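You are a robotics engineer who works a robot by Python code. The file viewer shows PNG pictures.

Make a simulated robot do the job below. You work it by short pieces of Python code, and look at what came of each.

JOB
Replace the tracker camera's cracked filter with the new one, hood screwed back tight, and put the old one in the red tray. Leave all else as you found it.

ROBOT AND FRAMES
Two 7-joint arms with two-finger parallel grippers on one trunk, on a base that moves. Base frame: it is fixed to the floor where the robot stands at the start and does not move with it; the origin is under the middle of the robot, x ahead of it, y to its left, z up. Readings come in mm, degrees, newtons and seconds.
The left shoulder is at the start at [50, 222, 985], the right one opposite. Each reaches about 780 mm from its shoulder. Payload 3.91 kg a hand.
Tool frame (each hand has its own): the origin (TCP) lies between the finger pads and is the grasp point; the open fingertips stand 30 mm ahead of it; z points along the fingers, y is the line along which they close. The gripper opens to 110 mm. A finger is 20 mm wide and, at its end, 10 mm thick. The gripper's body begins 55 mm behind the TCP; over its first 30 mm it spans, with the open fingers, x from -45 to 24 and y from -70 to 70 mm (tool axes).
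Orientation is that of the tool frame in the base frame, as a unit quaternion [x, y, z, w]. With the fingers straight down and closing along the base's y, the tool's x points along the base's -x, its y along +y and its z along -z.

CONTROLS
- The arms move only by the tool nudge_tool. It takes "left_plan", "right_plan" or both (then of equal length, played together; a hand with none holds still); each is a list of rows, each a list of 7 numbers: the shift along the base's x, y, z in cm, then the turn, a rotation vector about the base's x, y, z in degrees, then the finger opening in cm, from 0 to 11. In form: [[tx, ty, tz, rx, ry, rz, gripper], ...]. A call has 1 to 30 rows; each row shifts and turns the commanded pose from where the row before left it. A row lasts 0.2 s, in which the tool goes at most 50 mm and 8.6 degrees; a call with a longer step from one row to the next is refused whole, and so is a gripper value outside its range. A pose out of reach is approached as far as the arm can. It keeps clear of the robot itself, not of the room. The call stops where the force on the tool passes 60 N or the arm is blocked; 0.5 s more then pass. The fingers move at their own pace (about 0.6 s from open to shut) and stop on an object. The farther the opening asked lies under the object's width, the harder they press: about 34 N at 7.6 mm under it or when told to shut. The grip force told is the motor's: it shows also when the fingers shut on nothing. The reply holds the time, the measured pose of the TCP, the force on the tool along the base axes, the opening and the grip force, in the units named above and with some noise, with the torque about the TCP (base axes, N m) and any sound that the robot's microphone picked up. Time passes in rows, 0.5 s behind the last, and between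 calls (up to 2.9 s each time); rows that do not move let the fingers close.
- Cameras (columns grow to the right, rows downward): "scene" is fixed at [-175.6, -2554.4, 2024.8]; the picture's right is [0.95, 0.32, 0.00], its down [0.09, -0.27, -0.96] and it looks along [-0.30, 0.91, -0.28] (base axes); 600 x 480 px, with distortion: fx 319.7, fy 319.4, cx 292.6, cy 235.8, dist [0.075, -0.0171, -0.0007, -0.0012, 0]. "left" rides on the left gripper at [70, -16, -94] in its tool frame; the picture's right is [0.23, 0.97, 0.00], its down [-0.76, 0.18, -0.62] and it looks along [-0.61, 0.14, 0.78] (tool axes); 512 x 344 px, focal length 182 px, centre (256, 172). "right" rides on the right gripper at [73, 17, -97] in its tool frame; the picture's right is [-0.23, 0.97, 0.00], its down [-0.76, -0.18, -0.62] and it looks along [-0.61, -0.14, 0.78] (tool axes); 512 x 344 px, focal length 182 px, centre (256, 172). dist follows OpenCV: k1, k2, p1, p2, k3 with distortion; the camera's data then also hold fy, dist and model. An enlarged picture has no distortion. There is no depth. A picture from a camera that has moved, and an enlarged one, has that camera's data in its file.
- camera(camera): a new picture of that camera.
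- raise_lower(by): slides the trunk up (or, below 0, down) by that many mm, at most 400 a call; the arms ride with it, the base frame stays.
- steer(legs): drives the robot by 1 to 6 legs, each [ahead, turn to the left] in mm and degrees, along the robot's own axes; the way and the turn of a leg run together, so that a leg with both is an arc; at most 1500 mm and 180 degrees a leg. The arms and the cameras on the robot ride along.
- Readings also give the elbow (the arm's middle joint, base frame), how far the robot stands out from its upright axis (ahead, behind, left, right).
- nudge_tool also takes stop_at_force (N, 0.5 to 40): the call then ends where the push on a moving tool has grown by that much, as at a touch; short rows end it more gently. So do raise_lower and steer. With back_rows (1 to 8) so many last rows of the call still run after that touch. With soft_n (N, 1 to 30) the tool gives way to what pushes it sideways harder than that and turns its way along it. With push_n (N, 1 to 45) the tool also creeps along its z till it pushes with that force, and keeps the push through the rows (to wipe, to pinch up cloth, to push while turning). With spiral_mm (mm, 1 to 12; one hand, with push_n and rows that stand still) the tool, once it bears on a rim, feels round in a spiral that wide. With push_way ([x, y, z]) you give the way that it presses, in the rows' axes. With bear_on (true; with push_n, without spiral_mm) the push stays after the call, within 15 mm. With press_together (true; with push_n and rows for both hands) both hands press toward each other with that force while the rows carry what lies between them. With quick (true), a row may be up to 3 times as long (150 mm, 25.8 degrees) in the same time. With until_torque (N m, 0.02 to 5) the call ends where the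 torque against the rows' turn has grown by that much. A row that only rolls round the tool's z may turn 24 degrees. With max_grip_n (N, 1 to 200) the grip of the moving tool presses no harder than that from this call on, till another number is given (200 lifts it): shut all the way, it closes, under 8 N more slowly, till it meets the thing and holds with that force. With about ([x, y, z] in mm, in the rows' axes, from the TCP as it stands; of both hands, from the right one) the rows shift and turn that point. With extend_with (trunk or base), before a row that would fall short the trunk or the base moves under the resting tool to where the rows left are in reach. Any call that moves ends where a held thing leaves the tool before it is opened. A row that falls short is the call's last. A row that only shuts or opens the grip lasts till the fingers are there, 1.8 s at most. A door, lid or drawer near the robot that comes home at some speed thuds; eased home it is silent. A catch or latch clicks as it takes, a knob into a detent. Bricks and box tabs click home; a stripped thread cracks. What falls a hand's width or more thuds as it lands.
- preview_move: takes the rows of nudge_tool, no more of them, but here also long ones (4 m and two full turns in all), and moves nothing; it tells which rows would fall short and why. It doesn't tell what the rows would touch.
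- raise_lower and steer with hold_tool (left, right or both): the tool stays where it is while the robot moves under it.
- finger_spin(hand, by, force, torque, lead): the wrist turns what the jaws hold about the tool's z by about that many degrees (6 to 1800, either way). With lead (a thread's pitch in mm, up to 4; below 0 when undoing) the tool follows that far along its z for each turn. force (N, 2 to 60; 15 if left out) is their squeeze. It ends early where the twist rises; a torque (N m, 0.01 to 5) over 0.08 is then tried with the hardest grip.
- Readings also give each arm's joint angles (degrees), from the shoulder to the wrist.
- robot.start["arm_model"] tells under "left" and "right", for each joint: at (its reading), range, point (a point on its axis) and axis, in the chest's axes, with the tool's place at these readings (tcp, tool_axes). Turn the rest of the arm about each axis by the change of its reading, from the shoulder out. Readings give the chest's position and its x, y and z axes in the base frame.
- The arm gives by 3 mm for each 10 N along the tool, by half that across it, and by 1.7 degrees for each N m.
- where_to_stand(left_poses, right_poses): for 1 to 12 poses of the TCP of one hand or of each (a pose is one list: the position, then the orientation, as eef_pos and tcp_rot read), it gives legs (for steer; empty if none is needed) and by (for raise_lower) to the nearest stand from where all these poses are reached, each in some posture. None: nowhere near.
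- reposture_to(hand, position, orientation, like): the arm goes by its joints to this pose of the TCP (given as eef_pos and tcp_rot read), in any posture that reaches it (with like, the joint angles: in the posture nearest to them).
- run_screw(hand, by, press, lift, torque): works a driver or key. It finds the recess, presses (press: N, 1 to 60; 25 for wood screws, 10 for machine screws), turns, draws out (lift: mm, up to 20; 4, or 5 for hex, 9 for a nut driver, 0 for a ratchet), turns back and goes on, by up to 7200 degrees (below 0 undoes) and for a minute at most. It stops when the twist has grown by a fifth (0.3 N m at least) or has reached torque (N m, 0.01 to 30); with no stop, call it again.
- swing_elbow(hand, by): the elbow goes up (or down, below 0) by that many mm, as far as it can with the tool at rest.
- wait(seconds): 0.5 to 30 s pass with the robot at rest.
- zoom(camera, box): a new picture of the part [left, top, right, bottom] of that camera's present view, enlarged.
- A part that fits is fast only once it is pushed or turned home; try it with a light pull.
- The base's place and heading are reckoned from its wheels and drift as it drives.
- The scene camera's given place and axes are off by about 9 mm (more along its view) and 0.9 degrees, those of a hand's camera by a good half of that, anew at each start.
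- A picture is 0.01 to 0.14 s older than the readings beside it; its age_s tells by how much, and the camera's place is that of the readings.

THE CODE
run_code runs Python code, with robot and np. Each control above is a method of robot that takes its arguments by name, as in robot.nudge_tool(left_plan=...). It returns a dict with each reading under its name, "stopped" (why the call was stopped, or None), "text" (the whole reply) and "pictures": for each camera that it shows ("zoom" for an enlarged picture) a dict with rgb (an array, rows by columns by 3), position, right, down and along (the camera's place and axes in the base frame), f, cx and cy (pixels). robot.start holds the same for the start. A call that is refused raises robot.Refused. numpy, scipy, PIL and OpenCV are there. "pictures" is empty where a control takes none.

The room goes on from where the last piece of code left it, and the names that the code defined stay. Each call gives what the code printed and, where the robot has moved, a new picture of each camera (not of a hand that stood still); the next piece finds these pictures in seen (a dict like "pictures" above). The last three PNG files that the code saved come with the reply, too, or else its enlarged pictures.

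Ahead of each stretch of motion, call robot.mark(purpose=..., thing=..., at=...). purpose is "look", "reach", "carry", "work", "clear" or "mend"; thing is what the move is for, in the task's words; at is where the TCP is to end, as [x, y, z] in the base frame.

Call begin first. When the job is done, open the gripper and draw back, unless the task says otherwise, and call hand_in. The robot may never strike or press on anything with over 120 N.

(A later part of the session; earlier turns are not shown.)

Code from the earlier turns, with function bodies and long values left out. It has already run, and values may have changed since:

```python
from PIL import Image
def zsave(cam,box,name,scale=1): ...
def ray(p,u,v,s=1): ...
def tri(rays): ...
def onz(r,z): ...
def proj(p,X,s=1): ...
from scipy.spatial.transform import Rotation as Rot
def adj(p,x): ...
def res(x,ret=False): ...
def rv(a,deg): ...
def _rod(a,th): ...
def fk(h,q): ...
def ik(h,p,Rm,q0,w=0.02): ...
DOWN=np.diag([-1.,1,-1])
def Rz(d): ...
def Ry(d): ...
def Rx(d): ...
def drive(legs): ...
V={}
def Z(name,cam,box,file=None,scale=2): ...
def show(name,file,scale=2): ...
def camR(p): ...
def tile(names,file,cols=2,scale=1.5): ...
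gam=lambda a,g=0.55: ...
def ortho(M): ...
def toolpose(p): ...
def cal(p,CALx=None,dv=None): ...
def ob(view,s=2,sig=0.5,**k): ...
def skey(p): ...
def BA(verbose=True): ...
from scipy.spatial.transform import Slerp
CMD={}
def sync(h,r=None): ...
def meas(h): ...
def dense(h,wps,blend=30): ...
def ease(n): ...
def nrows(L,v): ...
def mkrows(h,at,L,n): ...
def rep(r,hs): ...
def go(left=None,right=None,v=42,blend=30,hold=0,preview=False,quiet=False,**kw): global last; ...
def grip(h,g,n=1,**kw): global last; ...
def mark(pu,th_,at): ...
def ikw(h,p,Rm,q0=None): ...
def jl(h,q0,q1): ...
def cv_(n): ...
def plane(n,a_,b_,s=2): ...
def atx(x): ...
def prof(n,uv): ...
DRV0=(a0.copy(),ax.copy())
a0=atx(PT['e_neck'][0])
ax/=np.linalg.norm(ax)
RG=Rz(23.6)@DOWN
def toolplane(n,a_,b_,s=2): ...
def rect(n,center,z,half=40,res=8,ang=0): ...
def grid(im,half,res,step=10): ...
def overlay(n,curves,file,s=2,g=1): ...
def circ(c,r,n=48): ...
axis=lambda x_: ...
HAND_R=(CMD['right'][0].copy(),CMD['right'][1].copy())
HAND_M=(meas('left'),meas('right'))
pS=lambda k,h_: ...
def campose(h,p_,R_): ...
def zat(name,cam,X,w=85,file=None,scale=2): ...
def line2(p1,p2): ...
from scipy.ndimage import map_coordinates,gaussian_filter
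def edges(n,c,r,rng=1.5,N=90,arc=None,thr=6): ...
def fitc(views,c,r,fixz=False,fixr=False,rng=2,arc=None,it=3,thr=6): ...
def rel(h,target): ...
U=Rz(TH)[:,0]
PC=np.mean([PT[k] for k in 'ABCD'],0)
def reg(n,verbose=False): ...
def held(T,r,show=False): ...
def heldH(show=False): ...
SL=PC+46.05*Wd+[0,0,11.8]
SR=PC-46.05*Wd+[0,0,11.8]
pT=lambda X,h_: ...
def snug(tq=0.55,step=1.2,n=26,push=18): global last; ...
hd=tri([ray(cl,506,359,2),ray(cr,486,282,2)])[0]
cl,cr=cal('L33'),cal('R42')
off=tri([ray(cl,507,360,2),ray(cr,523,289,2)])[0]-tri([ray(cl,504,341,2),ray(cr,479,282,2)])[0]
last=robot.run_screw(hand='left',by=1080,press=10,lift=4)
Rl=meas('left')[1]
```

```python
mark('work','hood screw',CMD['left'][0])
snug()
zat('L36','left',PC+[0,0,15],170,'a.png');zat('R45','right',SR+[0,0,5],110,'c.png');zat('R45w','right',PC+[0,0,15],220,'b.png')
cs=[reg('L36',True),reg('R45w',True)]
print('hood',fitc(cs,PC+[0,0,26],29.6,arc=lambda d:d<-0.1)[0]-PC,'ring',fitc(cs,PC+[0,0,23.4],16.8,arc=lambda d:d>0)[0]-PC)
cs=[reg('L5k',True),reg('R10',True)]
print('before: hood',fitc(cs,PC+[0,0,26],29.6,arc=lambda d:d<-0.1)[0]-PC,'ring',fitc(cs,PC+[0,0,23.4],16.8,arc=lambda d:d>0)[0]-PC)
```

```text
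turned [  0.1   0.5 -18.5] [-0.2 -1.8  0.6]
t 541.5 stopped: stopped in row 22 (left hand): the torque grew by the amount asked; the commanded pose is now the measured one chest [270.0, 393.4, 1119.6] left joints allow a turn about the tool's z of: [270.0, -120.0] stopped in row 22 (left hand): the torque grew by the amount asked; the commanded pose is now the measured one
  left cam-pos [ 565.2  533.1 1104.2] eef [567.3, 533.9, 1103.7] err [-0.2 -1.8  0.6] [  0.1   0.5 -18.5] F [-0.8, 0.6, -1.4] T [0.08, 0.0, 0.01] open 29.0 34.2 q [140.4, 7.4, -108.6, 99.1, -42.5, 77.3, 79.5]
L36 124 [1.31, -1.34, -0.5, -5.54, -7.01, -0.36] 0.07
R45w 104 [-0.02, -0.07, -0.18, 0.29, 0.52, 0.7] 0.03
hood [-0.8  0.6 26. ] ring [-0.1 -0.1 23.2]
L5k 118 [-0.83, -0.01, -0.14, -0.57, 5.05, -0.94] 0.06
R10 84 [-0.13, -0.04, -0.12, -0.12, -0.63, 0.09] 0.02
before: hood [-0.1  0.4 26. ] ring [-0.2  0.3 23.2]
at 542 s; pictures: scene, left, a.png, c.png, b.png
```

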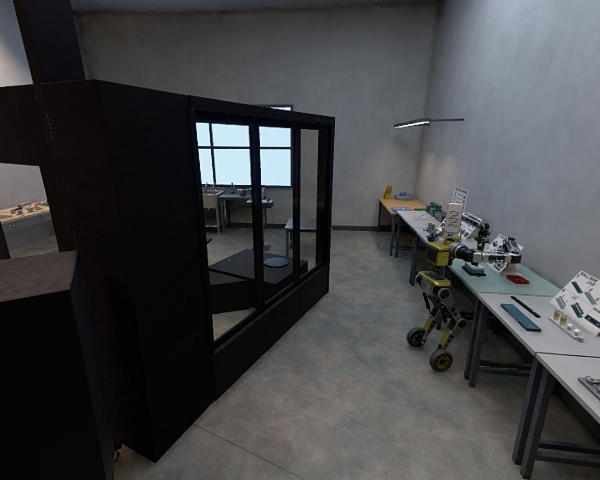

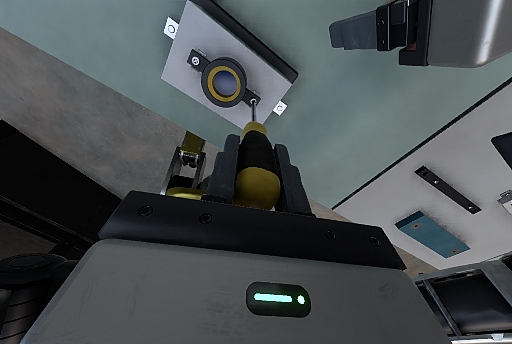

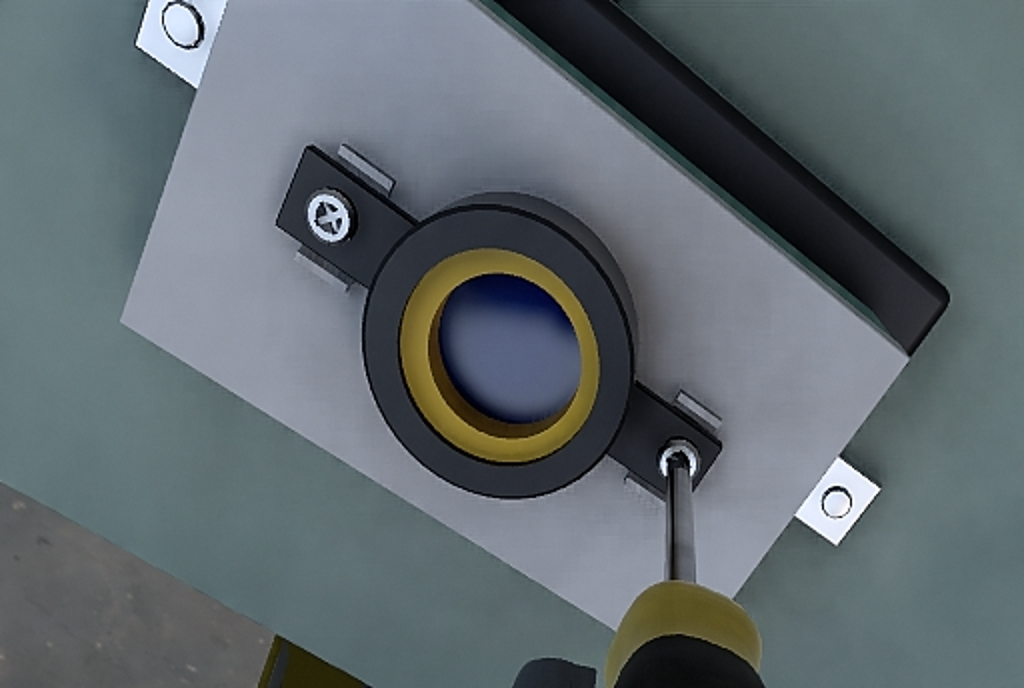

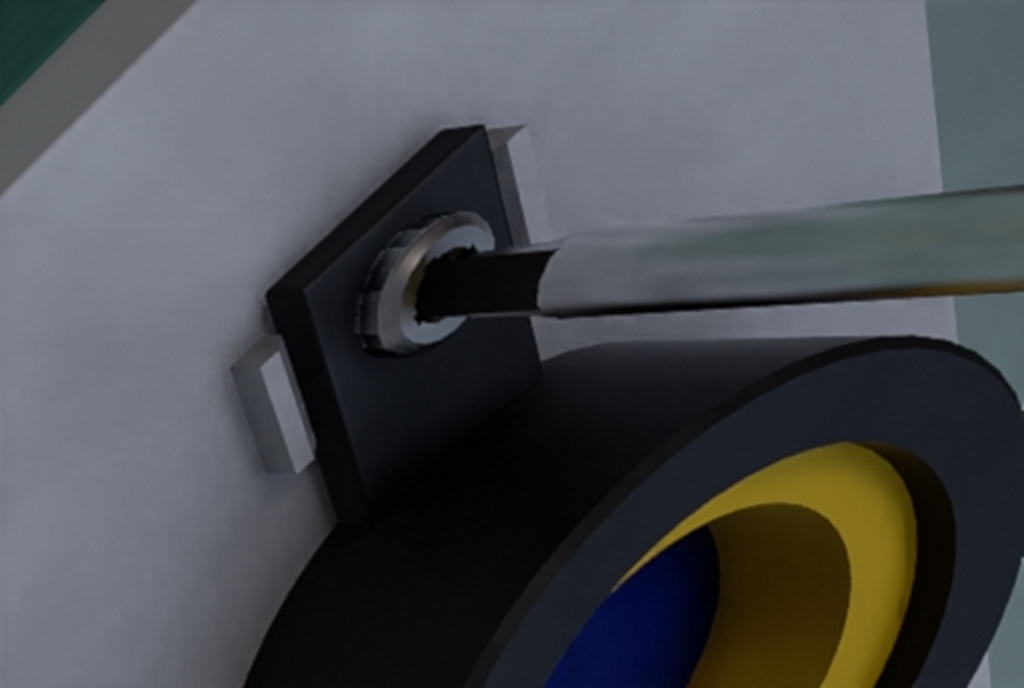

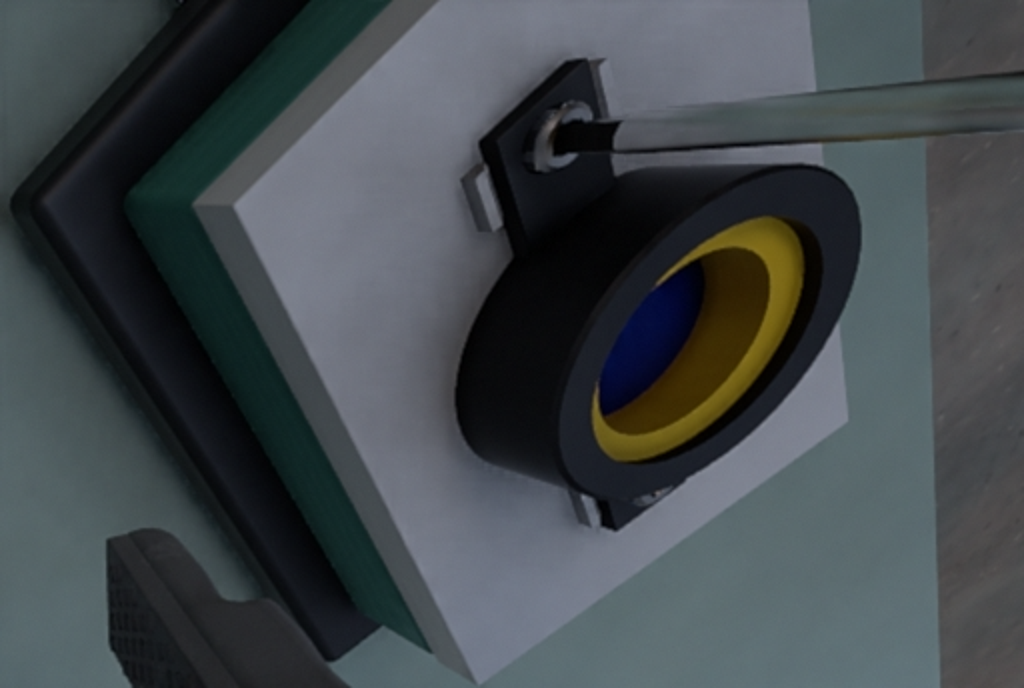

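```python
Z('L37','left',[150,40,360,181])
tile([gam(V['L7b']['rgb'],0.6),gam(V['L37']['rgb'],0.6)],'a.png',scale=1.3)
def enh(im):
    g=im.astype(float).mean(2);g=gaussian_filter(g,1.5)/(gaussian_filter(g,14)+1);return np.repeat(np.clip(128+(g-0.97)*700,0,255).astype(np.uint8)[...,None],3,2)
ims=[]
for n,(o_,a_) in (('R2d',DRV0),('L1d',DRV0),('R5d',(a0,ax)),('L4d',(a0,ax))):
    c=o_+55*a_;ims.append(rect(n,c,878,55,5,np.degrees(np.arctan2(a_[1],a_[0])))[:,130:420])
Image.fromarray(np.vstack([np.hstack([gam(i,0.5) for i in ims]),np.hstack([enh(i) for i in ims])])).save('b.png')
```

```text
at 542 s; pictures: a.png, b.png
```

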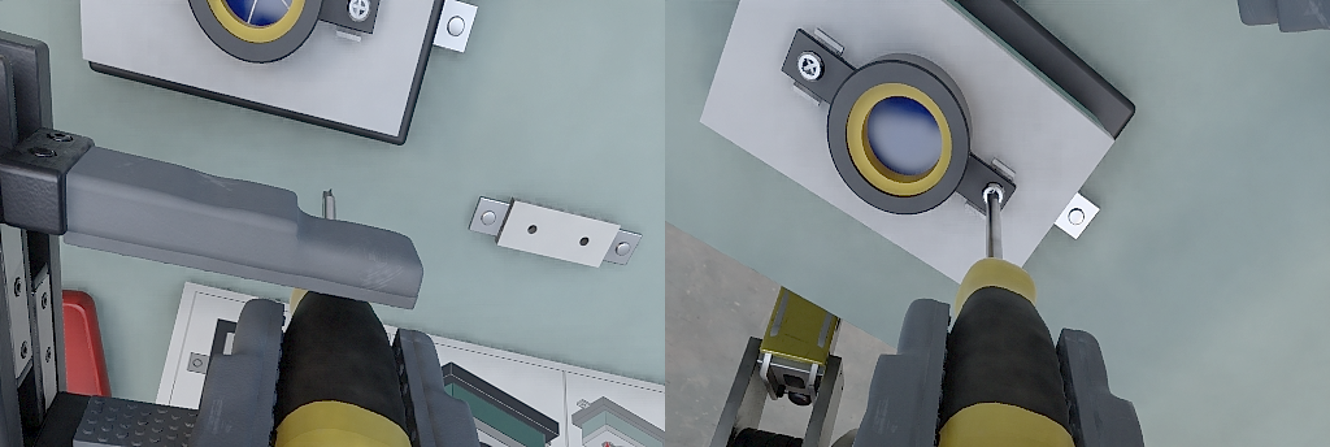

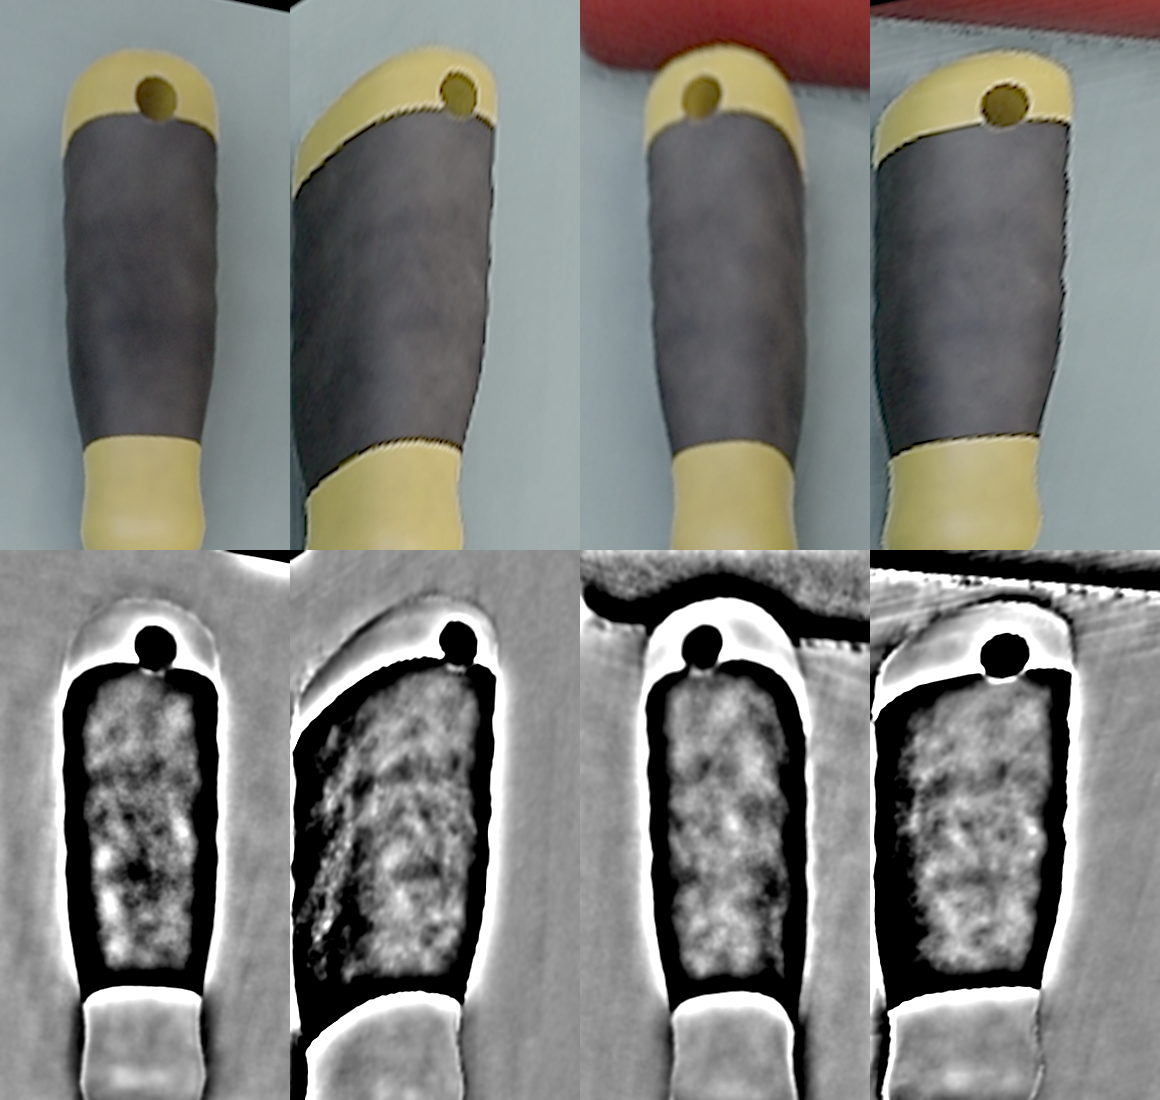

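```python
p0=CMD['left'][0];R0_=CMD['left'][1]
tgL=np.array([612.7,640.5,1149.]);RL2=Rz(14.4)@DOWN
lw=[(p0+[0,0,12],R0_),(p0+[2,2,48],Rz(-165)@DOWN),(np.array([585,590,1152.]),Rz(-255)@DOWN),(tgL,RL2)]
r=go(left=lw,v=48,blend=10,preview=True)
assert 'every row' in r['text']
mark('carry','screwdriver',tgL)
go(left=lw,v=48,blend=10)
sync('right')
RH=HAND_R[1];pR=HAND_M[1][0]
rw=[(np.array([690,535,1075.]),Rz(70)@Ry(-42)@DOWN,85),(pR-RH[:,2]*58+[8,0,-8],Rz(86)@Ry(-74)@DOWN,80)]
r=go(right=rw+[(pR,RH,56)],blend=22,preview=True)
if 'every row' in r['text']:
    mark('reach','screwdriver',pR)
    go(right=rw,blend=22)
zat('L38','left',PC+[0,0,15],130,'a.png');
```

```text
27 rows; every row is in reach
t 547.4 stopped: None chest [270.1, 393.4, 1119.8] left joints allow a turn about the tool's z of: [50.0, -330.0]
  left cam-pos [ 615.4  642.5 1147.7] eef [614.0, 642.0, 1148.9] err [ 2.7  2.  -1.3] [0.1 0.2 0.3] F [0.2, 0.2, -1.1] T [0.04, 0.01, 0.0] open 29.0 33.5 q [119.4, 17.3, -88.5, 81.6, -63.0, 103.7, -127.6]
16 rows; every row is in reach
t 550.3 stopped: None chest [270.1, 393.3, 1119.8] right joints allow a turn about the tool's z of: [360.0, -90.0]
  right cam-pos [ 633.4  567.4 1126.2] eef [634.7, 565.8, 1125.8] err [-0.5  1.1  0.2] [0.1 0.  0.2] F [-0.2, 0.7, 1.2] T [0.04, -0.03, -0.01] open 79.4 0.0 q [82.7, 55.6, -67.7, 135.9, -121.2, 38.9, -139.5]
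at 550 s; pictures: scene, right, left, a.png
```

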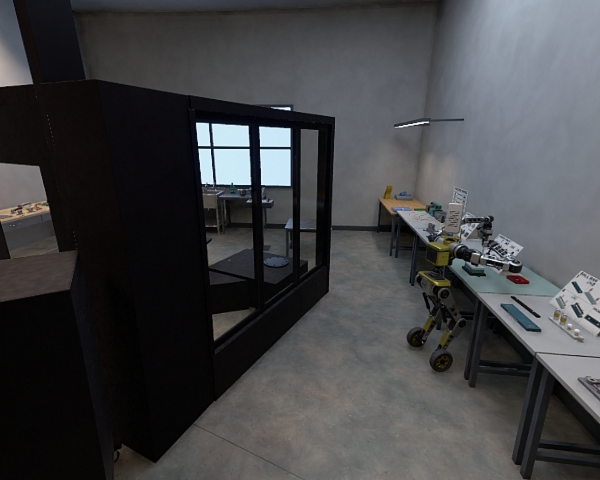

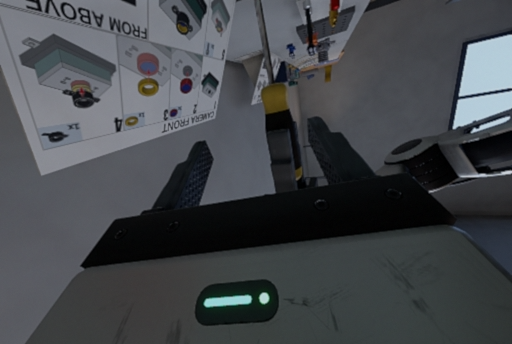

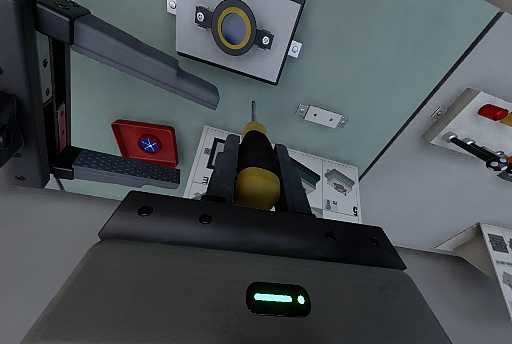

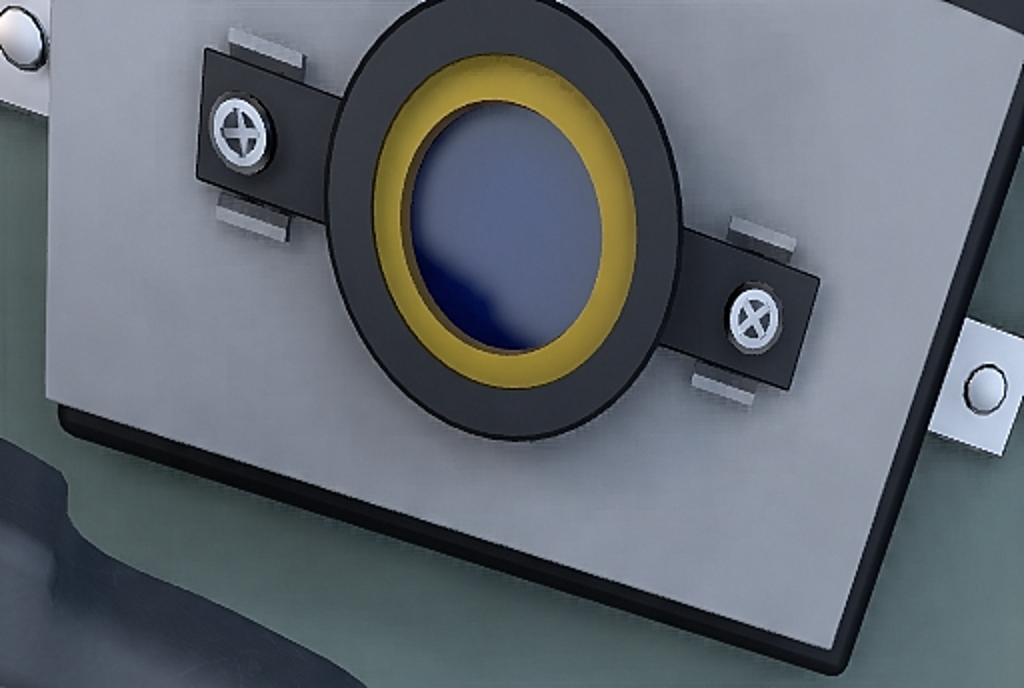

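```python
tg=pR+np.array([2.1,1.8,-0.7])-RH[:,2]*0.8+U*0.6
go(right=[(rel('right',tg),RH,50)],v=18)
Z('L39','left',[150,40,360,181],'a.png');Z('R46','right',[160,30,400,191]);tile([gam(V['R8d']['rgb'],0.6),gam(V['R46']['rgb'],0.6)],'b.png',scale=1.3)
```

```text
t 552.4 stopped: None chest [270.2, 393.4, 1119.8] right joints allow a turn about the tool's z of: [360.0, -70.0]
  right cam-pos [ 617.9  623.8 1131.2] eef [619.3, 623.5, 1131.8] err [-0.8  0.5  1.4] [ 0.2 -0.1 -0.2] F [0.2, 0.6, 0.6] T [0.0, -0.03, -0.01] open 51.8 0.0 q [79.6, 46.6, -73.7, 124.0, -115.2, 15.5, -156.4]
at 552 s; pictures: scene, right, a.png, b.png
```

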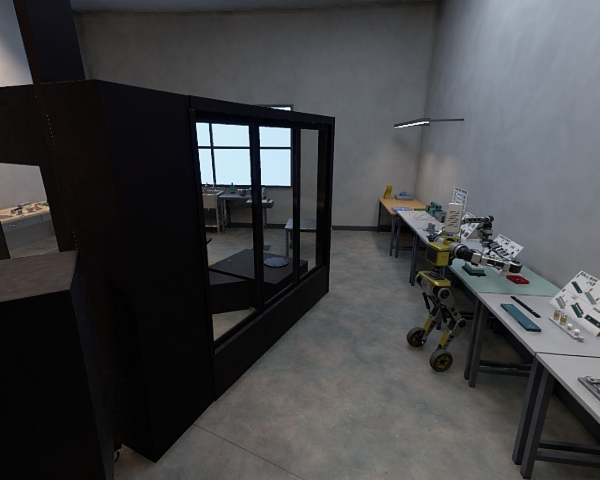

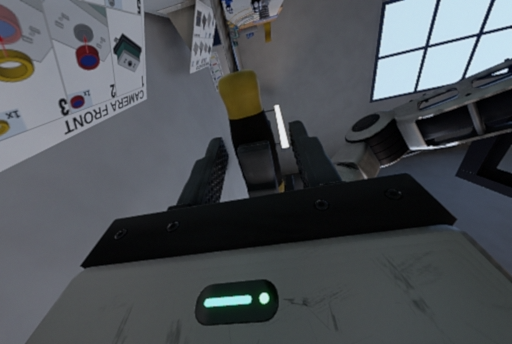

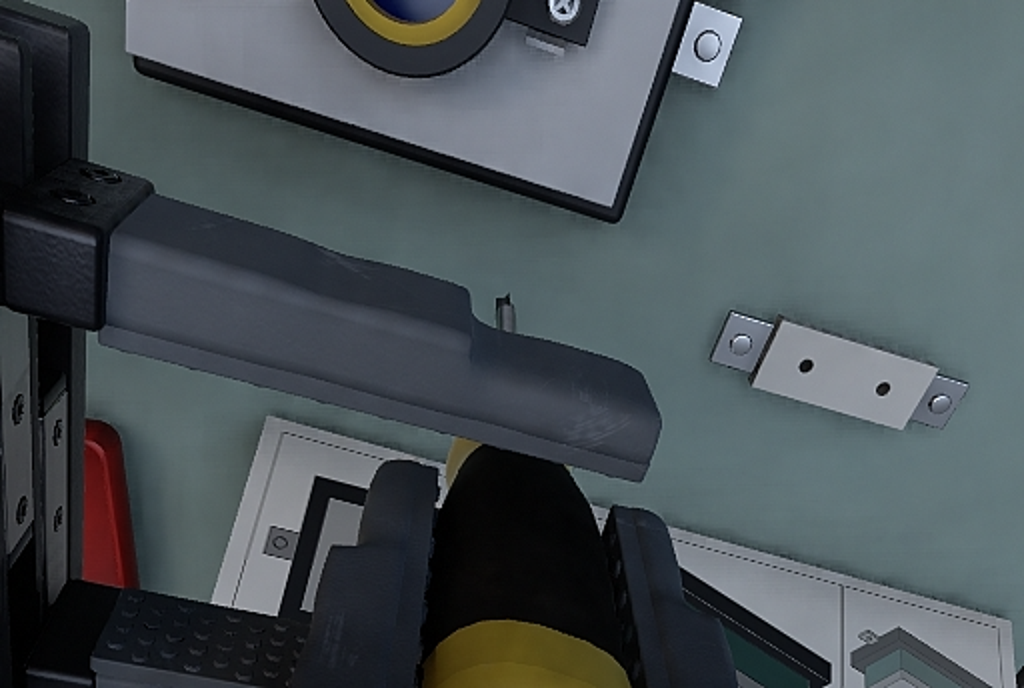

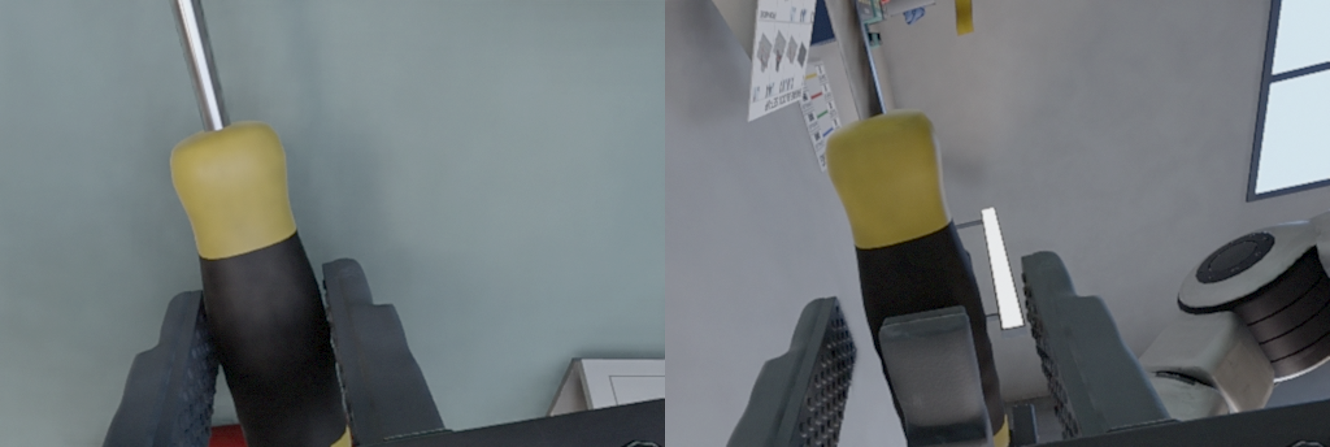

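```python
go(right=[(CMD['right'][0]+U*0.8,None,40)],quiet=True)
grip('right',0,max_grip_n=200)
assert 29.5<last['right_opening']<34.5 and last['right_gripper_force']>30
PL2=np.array([560,720,1225.])
mark('clear','screwdriver',PL2)
grip('left',46)
Z('R47','right',[160,30,400,191])
p0=CMD['left'][0]
go(left=[(p0+[0,0,78],RL2,52),(PL2,Rz(28)@DOWN,90)],v=30,blend=10)
Z('R48','right',[160,30,400,191]);tile([gam(V['R47']['rgb'],0.6),gam(V['R48']['rgb'],0.6)],'b.png',scale=1.3);print(last['right_opening'],last['right_gripper_force'])
```

```text
t 553.5 stopped: None chest [270.1, 393.4, 1119.8] left_mean force: [0.69, -0.02, -0.87] right_mean force: [-0.63, -0.23, 0.0] right joints allow a turn about the tool's z of: [360.0, -70.0]
  right cam-pos [ 619.9  623.8 1130.4] eef [620.8, 623.8, 1131.3] err [0.5 0.3 0.6] [ 0.2  0.1 -0.1] F [-2.2, -0.5, 0.6] T [0.01, -0.04, 0.01] open 32.1 34.2 q [80.2, 46.9, -74.4, 123.7, -114.0, 14.8, -157.3]
t 554.1 stopped: None chest [270.1, 393.4, 1119.8] left_mean force: [0.67, 0.19, -0.6] right_mean force: [-0.33, 0.09, 0.22] left joints allow a turn about the tool's z of: [50.0, -330.0]
  left cam-pos [ 614.1  641.4 1148.9] eef [614.3, 640.4, 1149.3] err [ 1.4  0.9 -0.1] [ 0.   0.1 -0.2] F [-0.1, -0.4, 0.3] T [-0.02, 0.01, -0.01] open 45.7 0.0 q [119.3, 17.2, -88.4, 81.9, -63.1, 103.7, -127.7]
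t 556.2 stopped: None chest [270.1, 393.4, 1119.9] left joints allow a turn about the tool's z of: [40.0, -320.0]
  left cam-pos [ 561.6  722.4 1224.2] eef [561.6, 721.4, 1224.1] err [ 1.6  2.4 -0.8] [ 0.1 -0.   0.1] F [0.0, 0.6, 0.1] T [0.01, 0.02, 0.01] open 90.0 0.0 q [136.5, 27.5, -102.2, 78.7, -51.5, 107.7, -129.4]
32.1 33.9
at 556 s; pictures: scene, right, left, b.png
```

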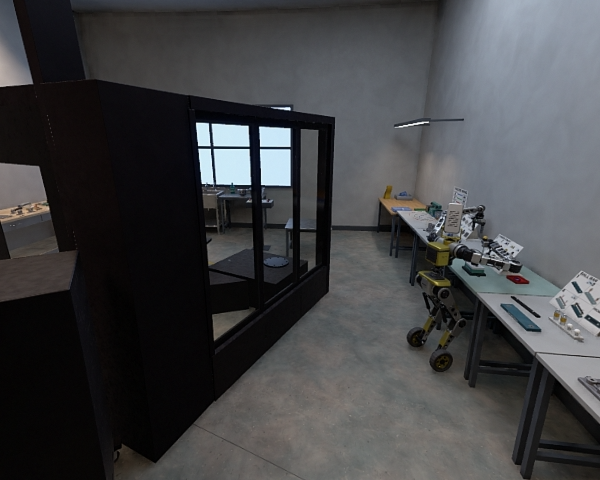

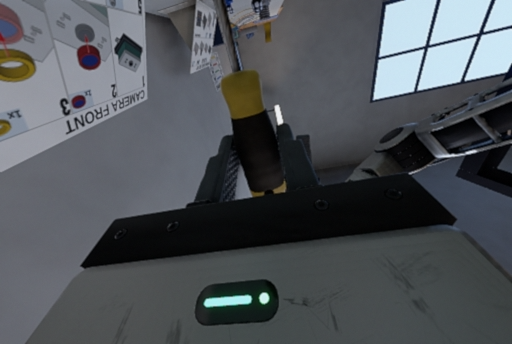

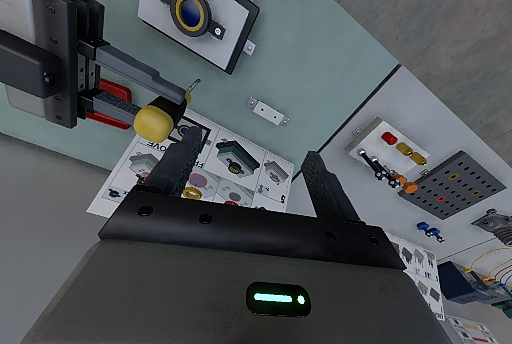

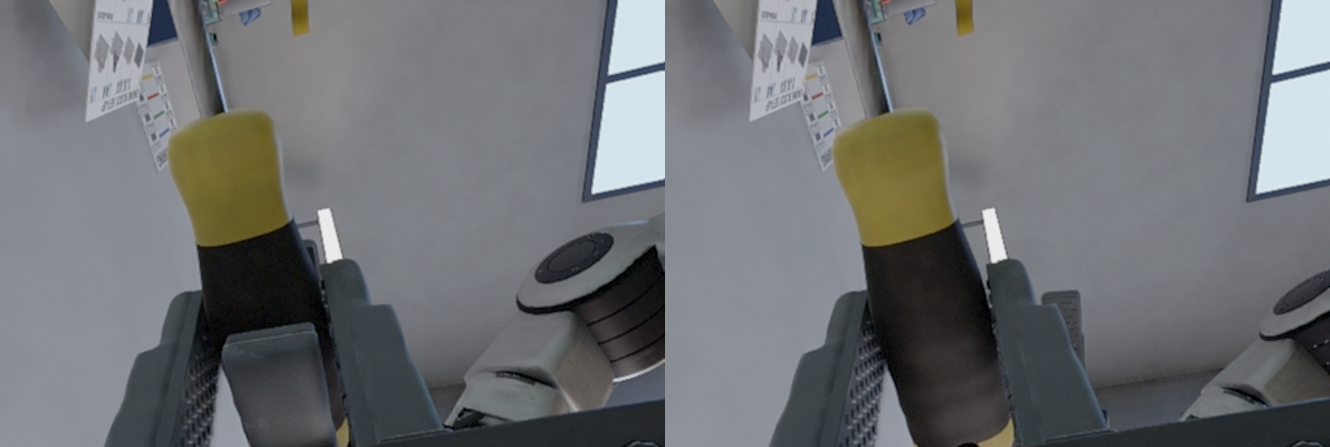

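```python
RG0=Rz(10.5)@DOWN
home=DRV0[0]+51*DRV0[1];home[2]=883
wp=[(np.array([705,515,1112.]),Slerp([0,1],Rot.from_matrix([RG,RH]))(0.55).as_matrix()),(np.array([722,415,985.]),Rz(13)@DOWN),(home+[0,0,45],RG0),(home+[0,0,9],RG0)]
at,L=dense('right',wp,45)
for s_ in np.linspace(0,L,12):
    p_,R_,_=at(s_);print(p_,'tip',p_+R_@[155,0,26])
r=go(right=wp,blend=45,v=31,preview=True)
assert 'every row' in r['text']
mark('carry','screwdriver',home)
go(right=wp,blend=45,v=31)
assert not last['stopped']
go(right=[(CMD['right'][0]+[0,0,-15],)],v=2,stop_at_force=3)
Z('R49','right',[160,30,400,191],'a.png');Z('S13','scene',[475,262,525,300],'c.png');
```

```text
[ 619.5  623.5 1129.8] tip [616.3 640.5 973.6]
[ 640.4  596.9 1125.4] tip [624.8 590.5 969.2]
[ 661.3  570.4 1121.1] tip [630.8 542.4 969.5]
[ 682.3  543.9 1116.7] tip [635.1 497.2 974.2]
[ 700.8  518.4 1109.9] tip [635.6 457.5 980.5]
[ 707.8  498.4 1091. ] tip [623.3 430.3 977.3]
[ 710.9  480.3 1068. ] tip [607.6 410.8 972.1]
[ 714.   462.2 1044.9] tip [593.6 396.3 968.3]
[ 717.1  444.1 1021.9] tip [582.2 386.6 965.1]
[720.1 425.9 998.8] tip [574.1 381.3 961.4]
[719.1 403.8 958.1] tip [567.7 371.4 931.5]
[716.1 389.7 892. ] tip [563.7 361.5 866. ]
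28 rows; every row is in reach
t 562.2 stopped: None chest [271.3, 394.0, 1120.3] right joints allow a turn about the tool's z of: [270.0, -70.0]
  right cam-pos [715.6 390.5 892.8] eef [717.0, 389.6, 891.8] err [-0.5  0.8  0.8] [ 0.1 -0.4  0.1] F [0.4, -0.8, 0.1] T [0.04, -0.03, -0.03] open 32.1 33.9 q [86.3, 58.7, -93.4, 118.5, -95.3, 85.2, -100.2]
t 564.3 stopped: stopped in row 8 (right hand): the force on the tool changed by as much as was asked; the commanded pose now lies on the row's line, as far along as the tool got chest [270.4, 393.5, 1120.0] right joints allow a turn about the tool's z of: [270.0, -70.0] stopped in row 8 (right hand): the force on the tool changed by as much as was asked; the commanded pose now lies on the row's line, as far along as the tool got
  right cam-pos [717.7 389.9 884.5] eef [718.4, 390.7, 883.6] err [1.6 0.2 7.5] [ 0.  -0.3  0.2] F [0.1, -0.3, 1.2] T [0.0, -0.04, 0.0] open 32.1 34.0 q [87.3, 58.4, -96.0, 117.9, -95.6, 83.4, -100.4]
at 564 s; pictures: scene, right, a.png, c.png
```

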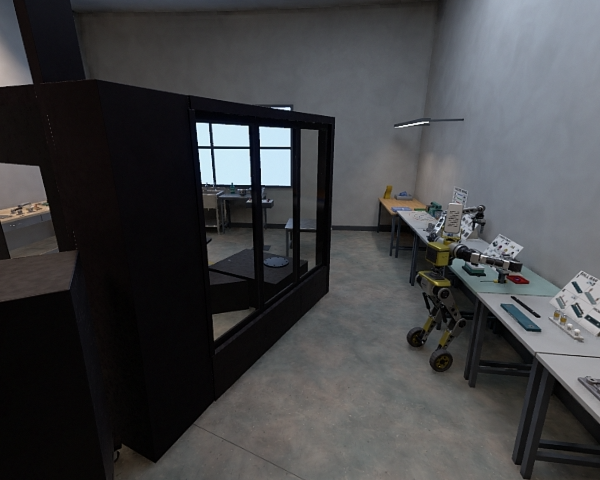

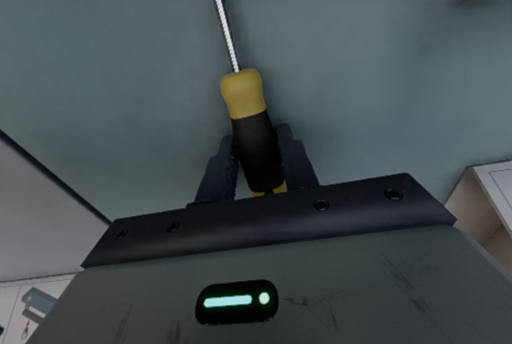

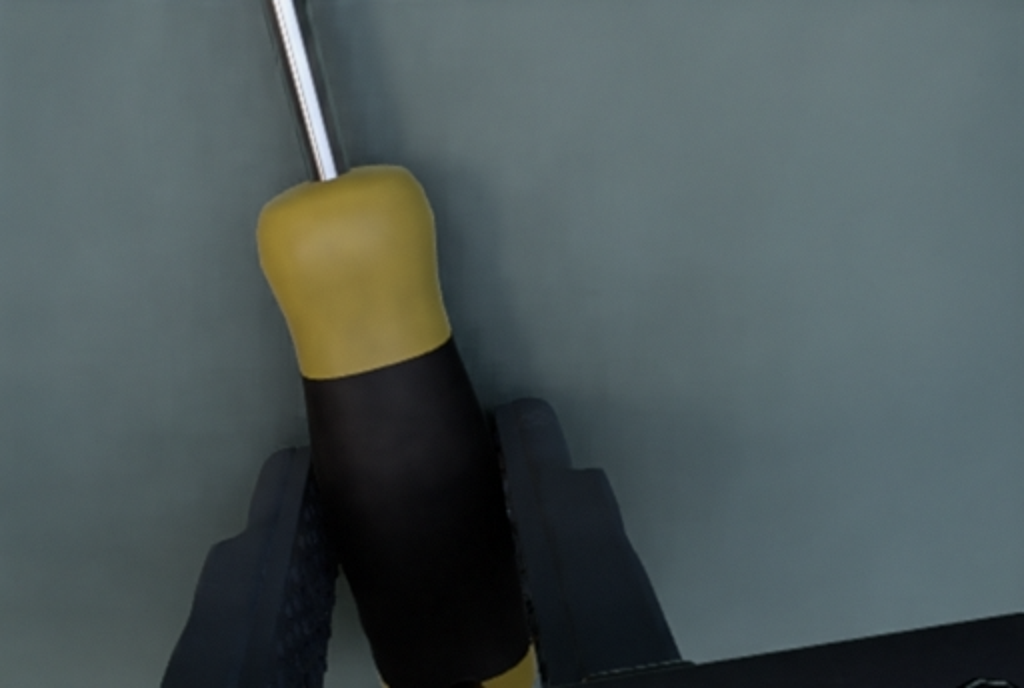

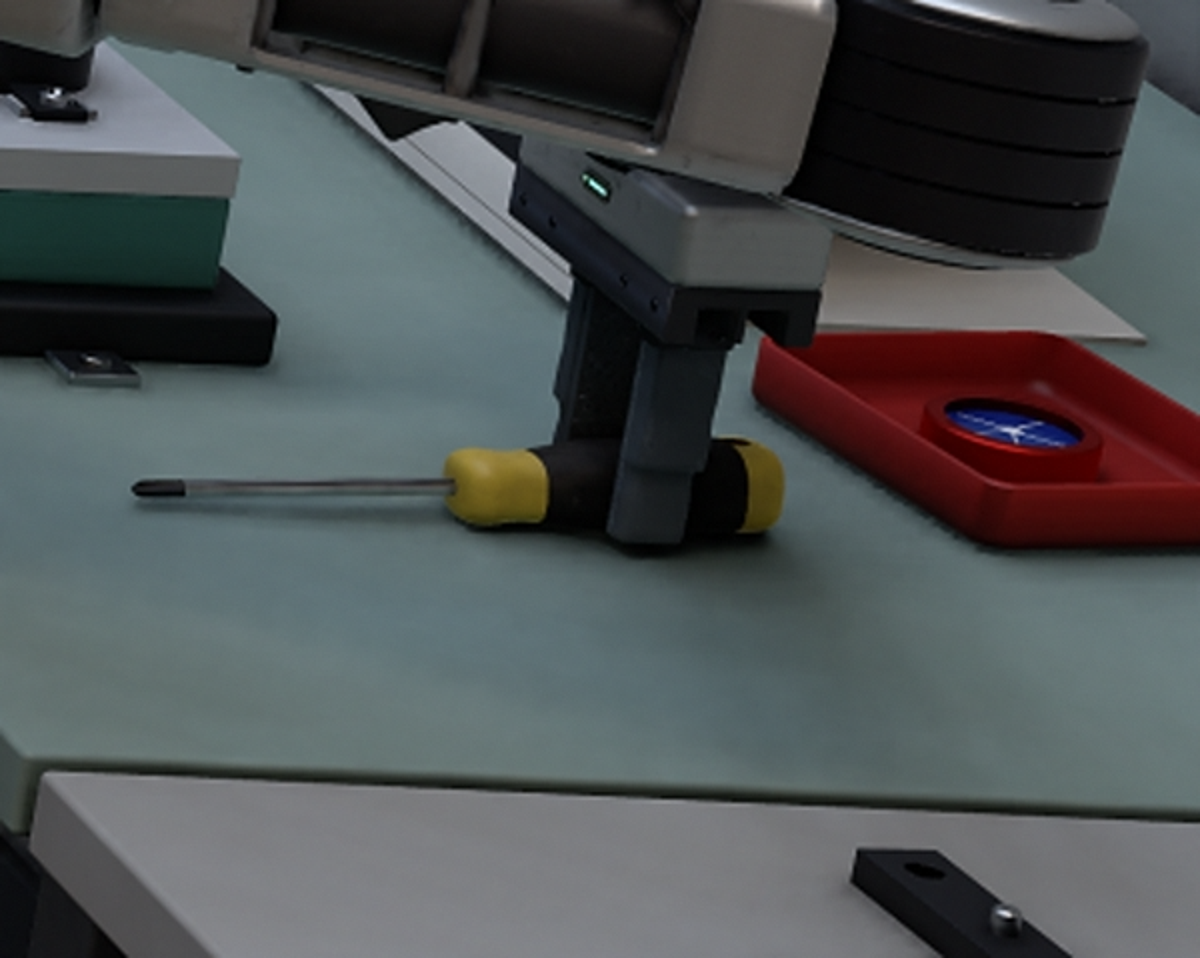

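```python
p0=CMD['right'][0];endp=np.array([660,400,1130.])
mark('clear','screwdriver',endp)
last=robot.nudge_tool(right_plan=[[0,0,0,0,0,0,3.7],[0,0,0,0,0,0,4.6]]);CMD['right'][2]=46
go(right=[(p0+[0,0,70],RG0,70),(endp,Rz(25)@DOWN,100)],blend=25)
Z('S14','scene',[450,245,560,320],'a.png');zat('R50','right',home+[-30,0,-18],230,'b.png');zat('L40','left',PC+[0,0,15],150,'c.png');
```

```text
t 567.7 stopped: None chest [270.5, 393.5, 1119.5] right joints allow a turn about the tool's z of: [300.0, -70.0]
  right cam-pos [ 659.8  399.3 1131.3] eef [660.1, 398.9, 1131.7] err [-0.2 -0.7  1.3] [ 0.   0.1 -0.4] F [0.1, 0.0, 0.3] T [-0.02, -0.03, -0.01] open 100.9 0.0 q [121.2, 50.6, -85.5, 113.8, -59.1, 107.0, -105.5]
at 568 s; pictures: scene, right, a.png, b.png, c.png
```

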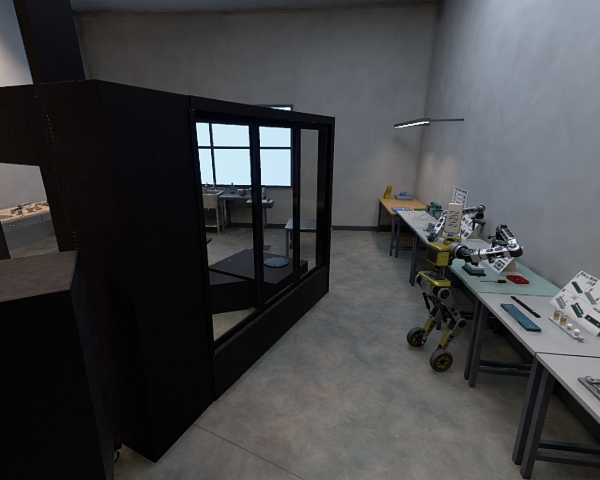

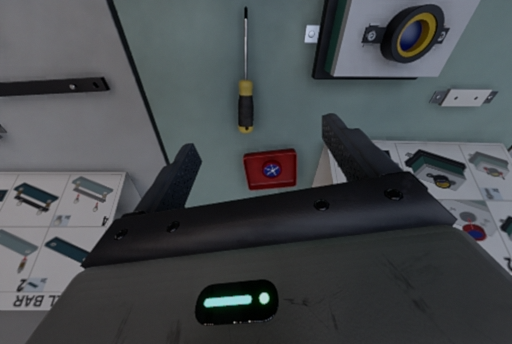

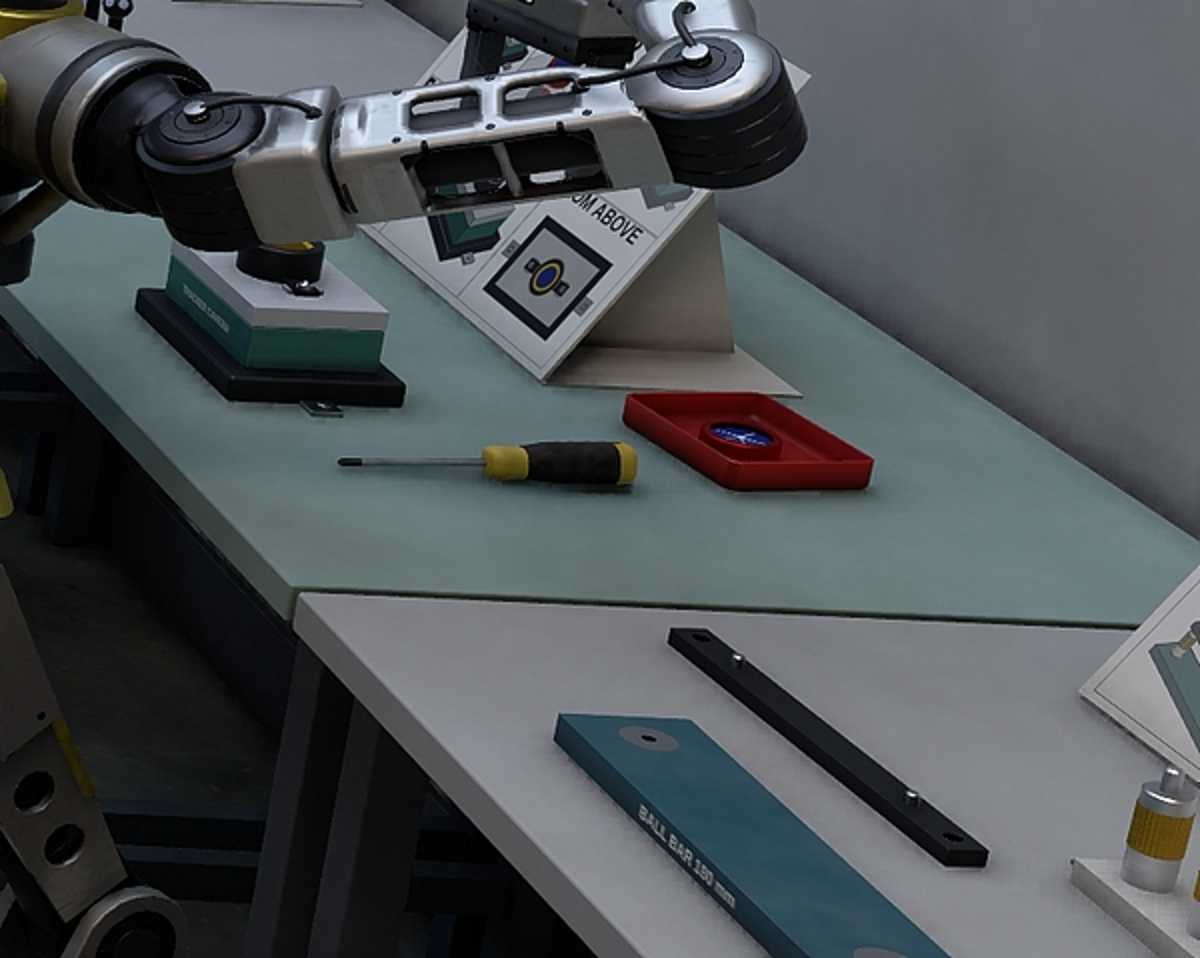

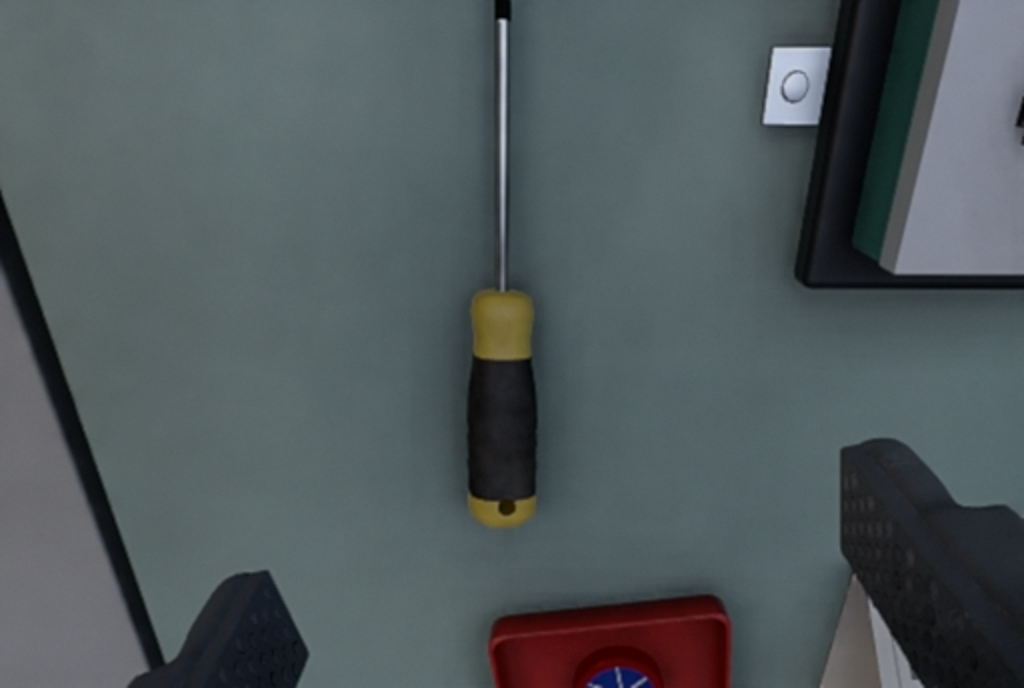

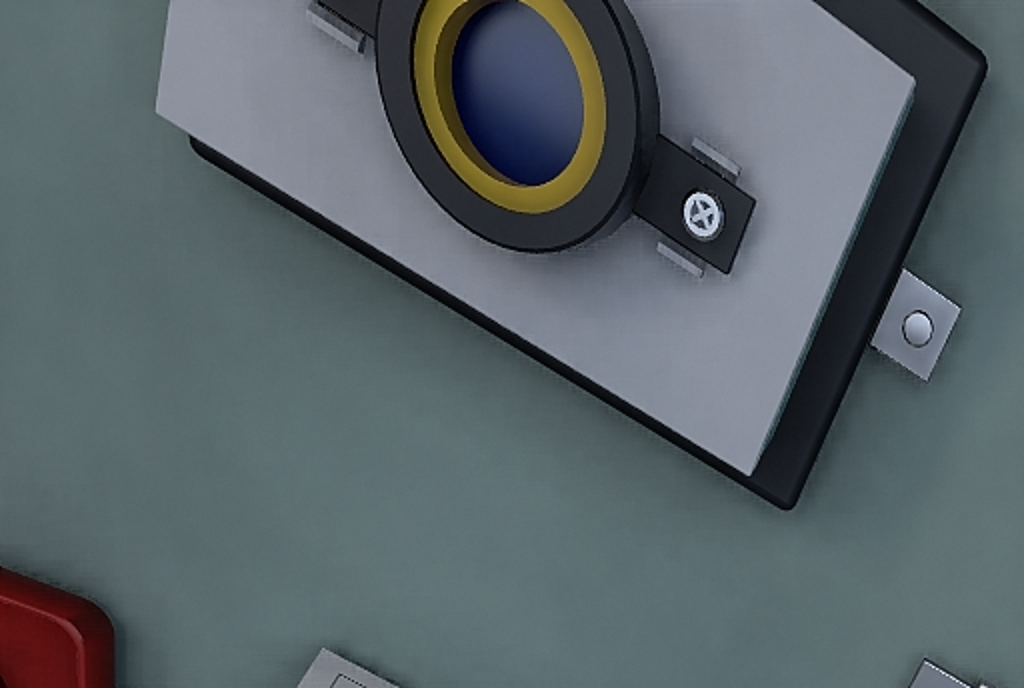

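Request:
hand_in()

```text
Handed in.
```

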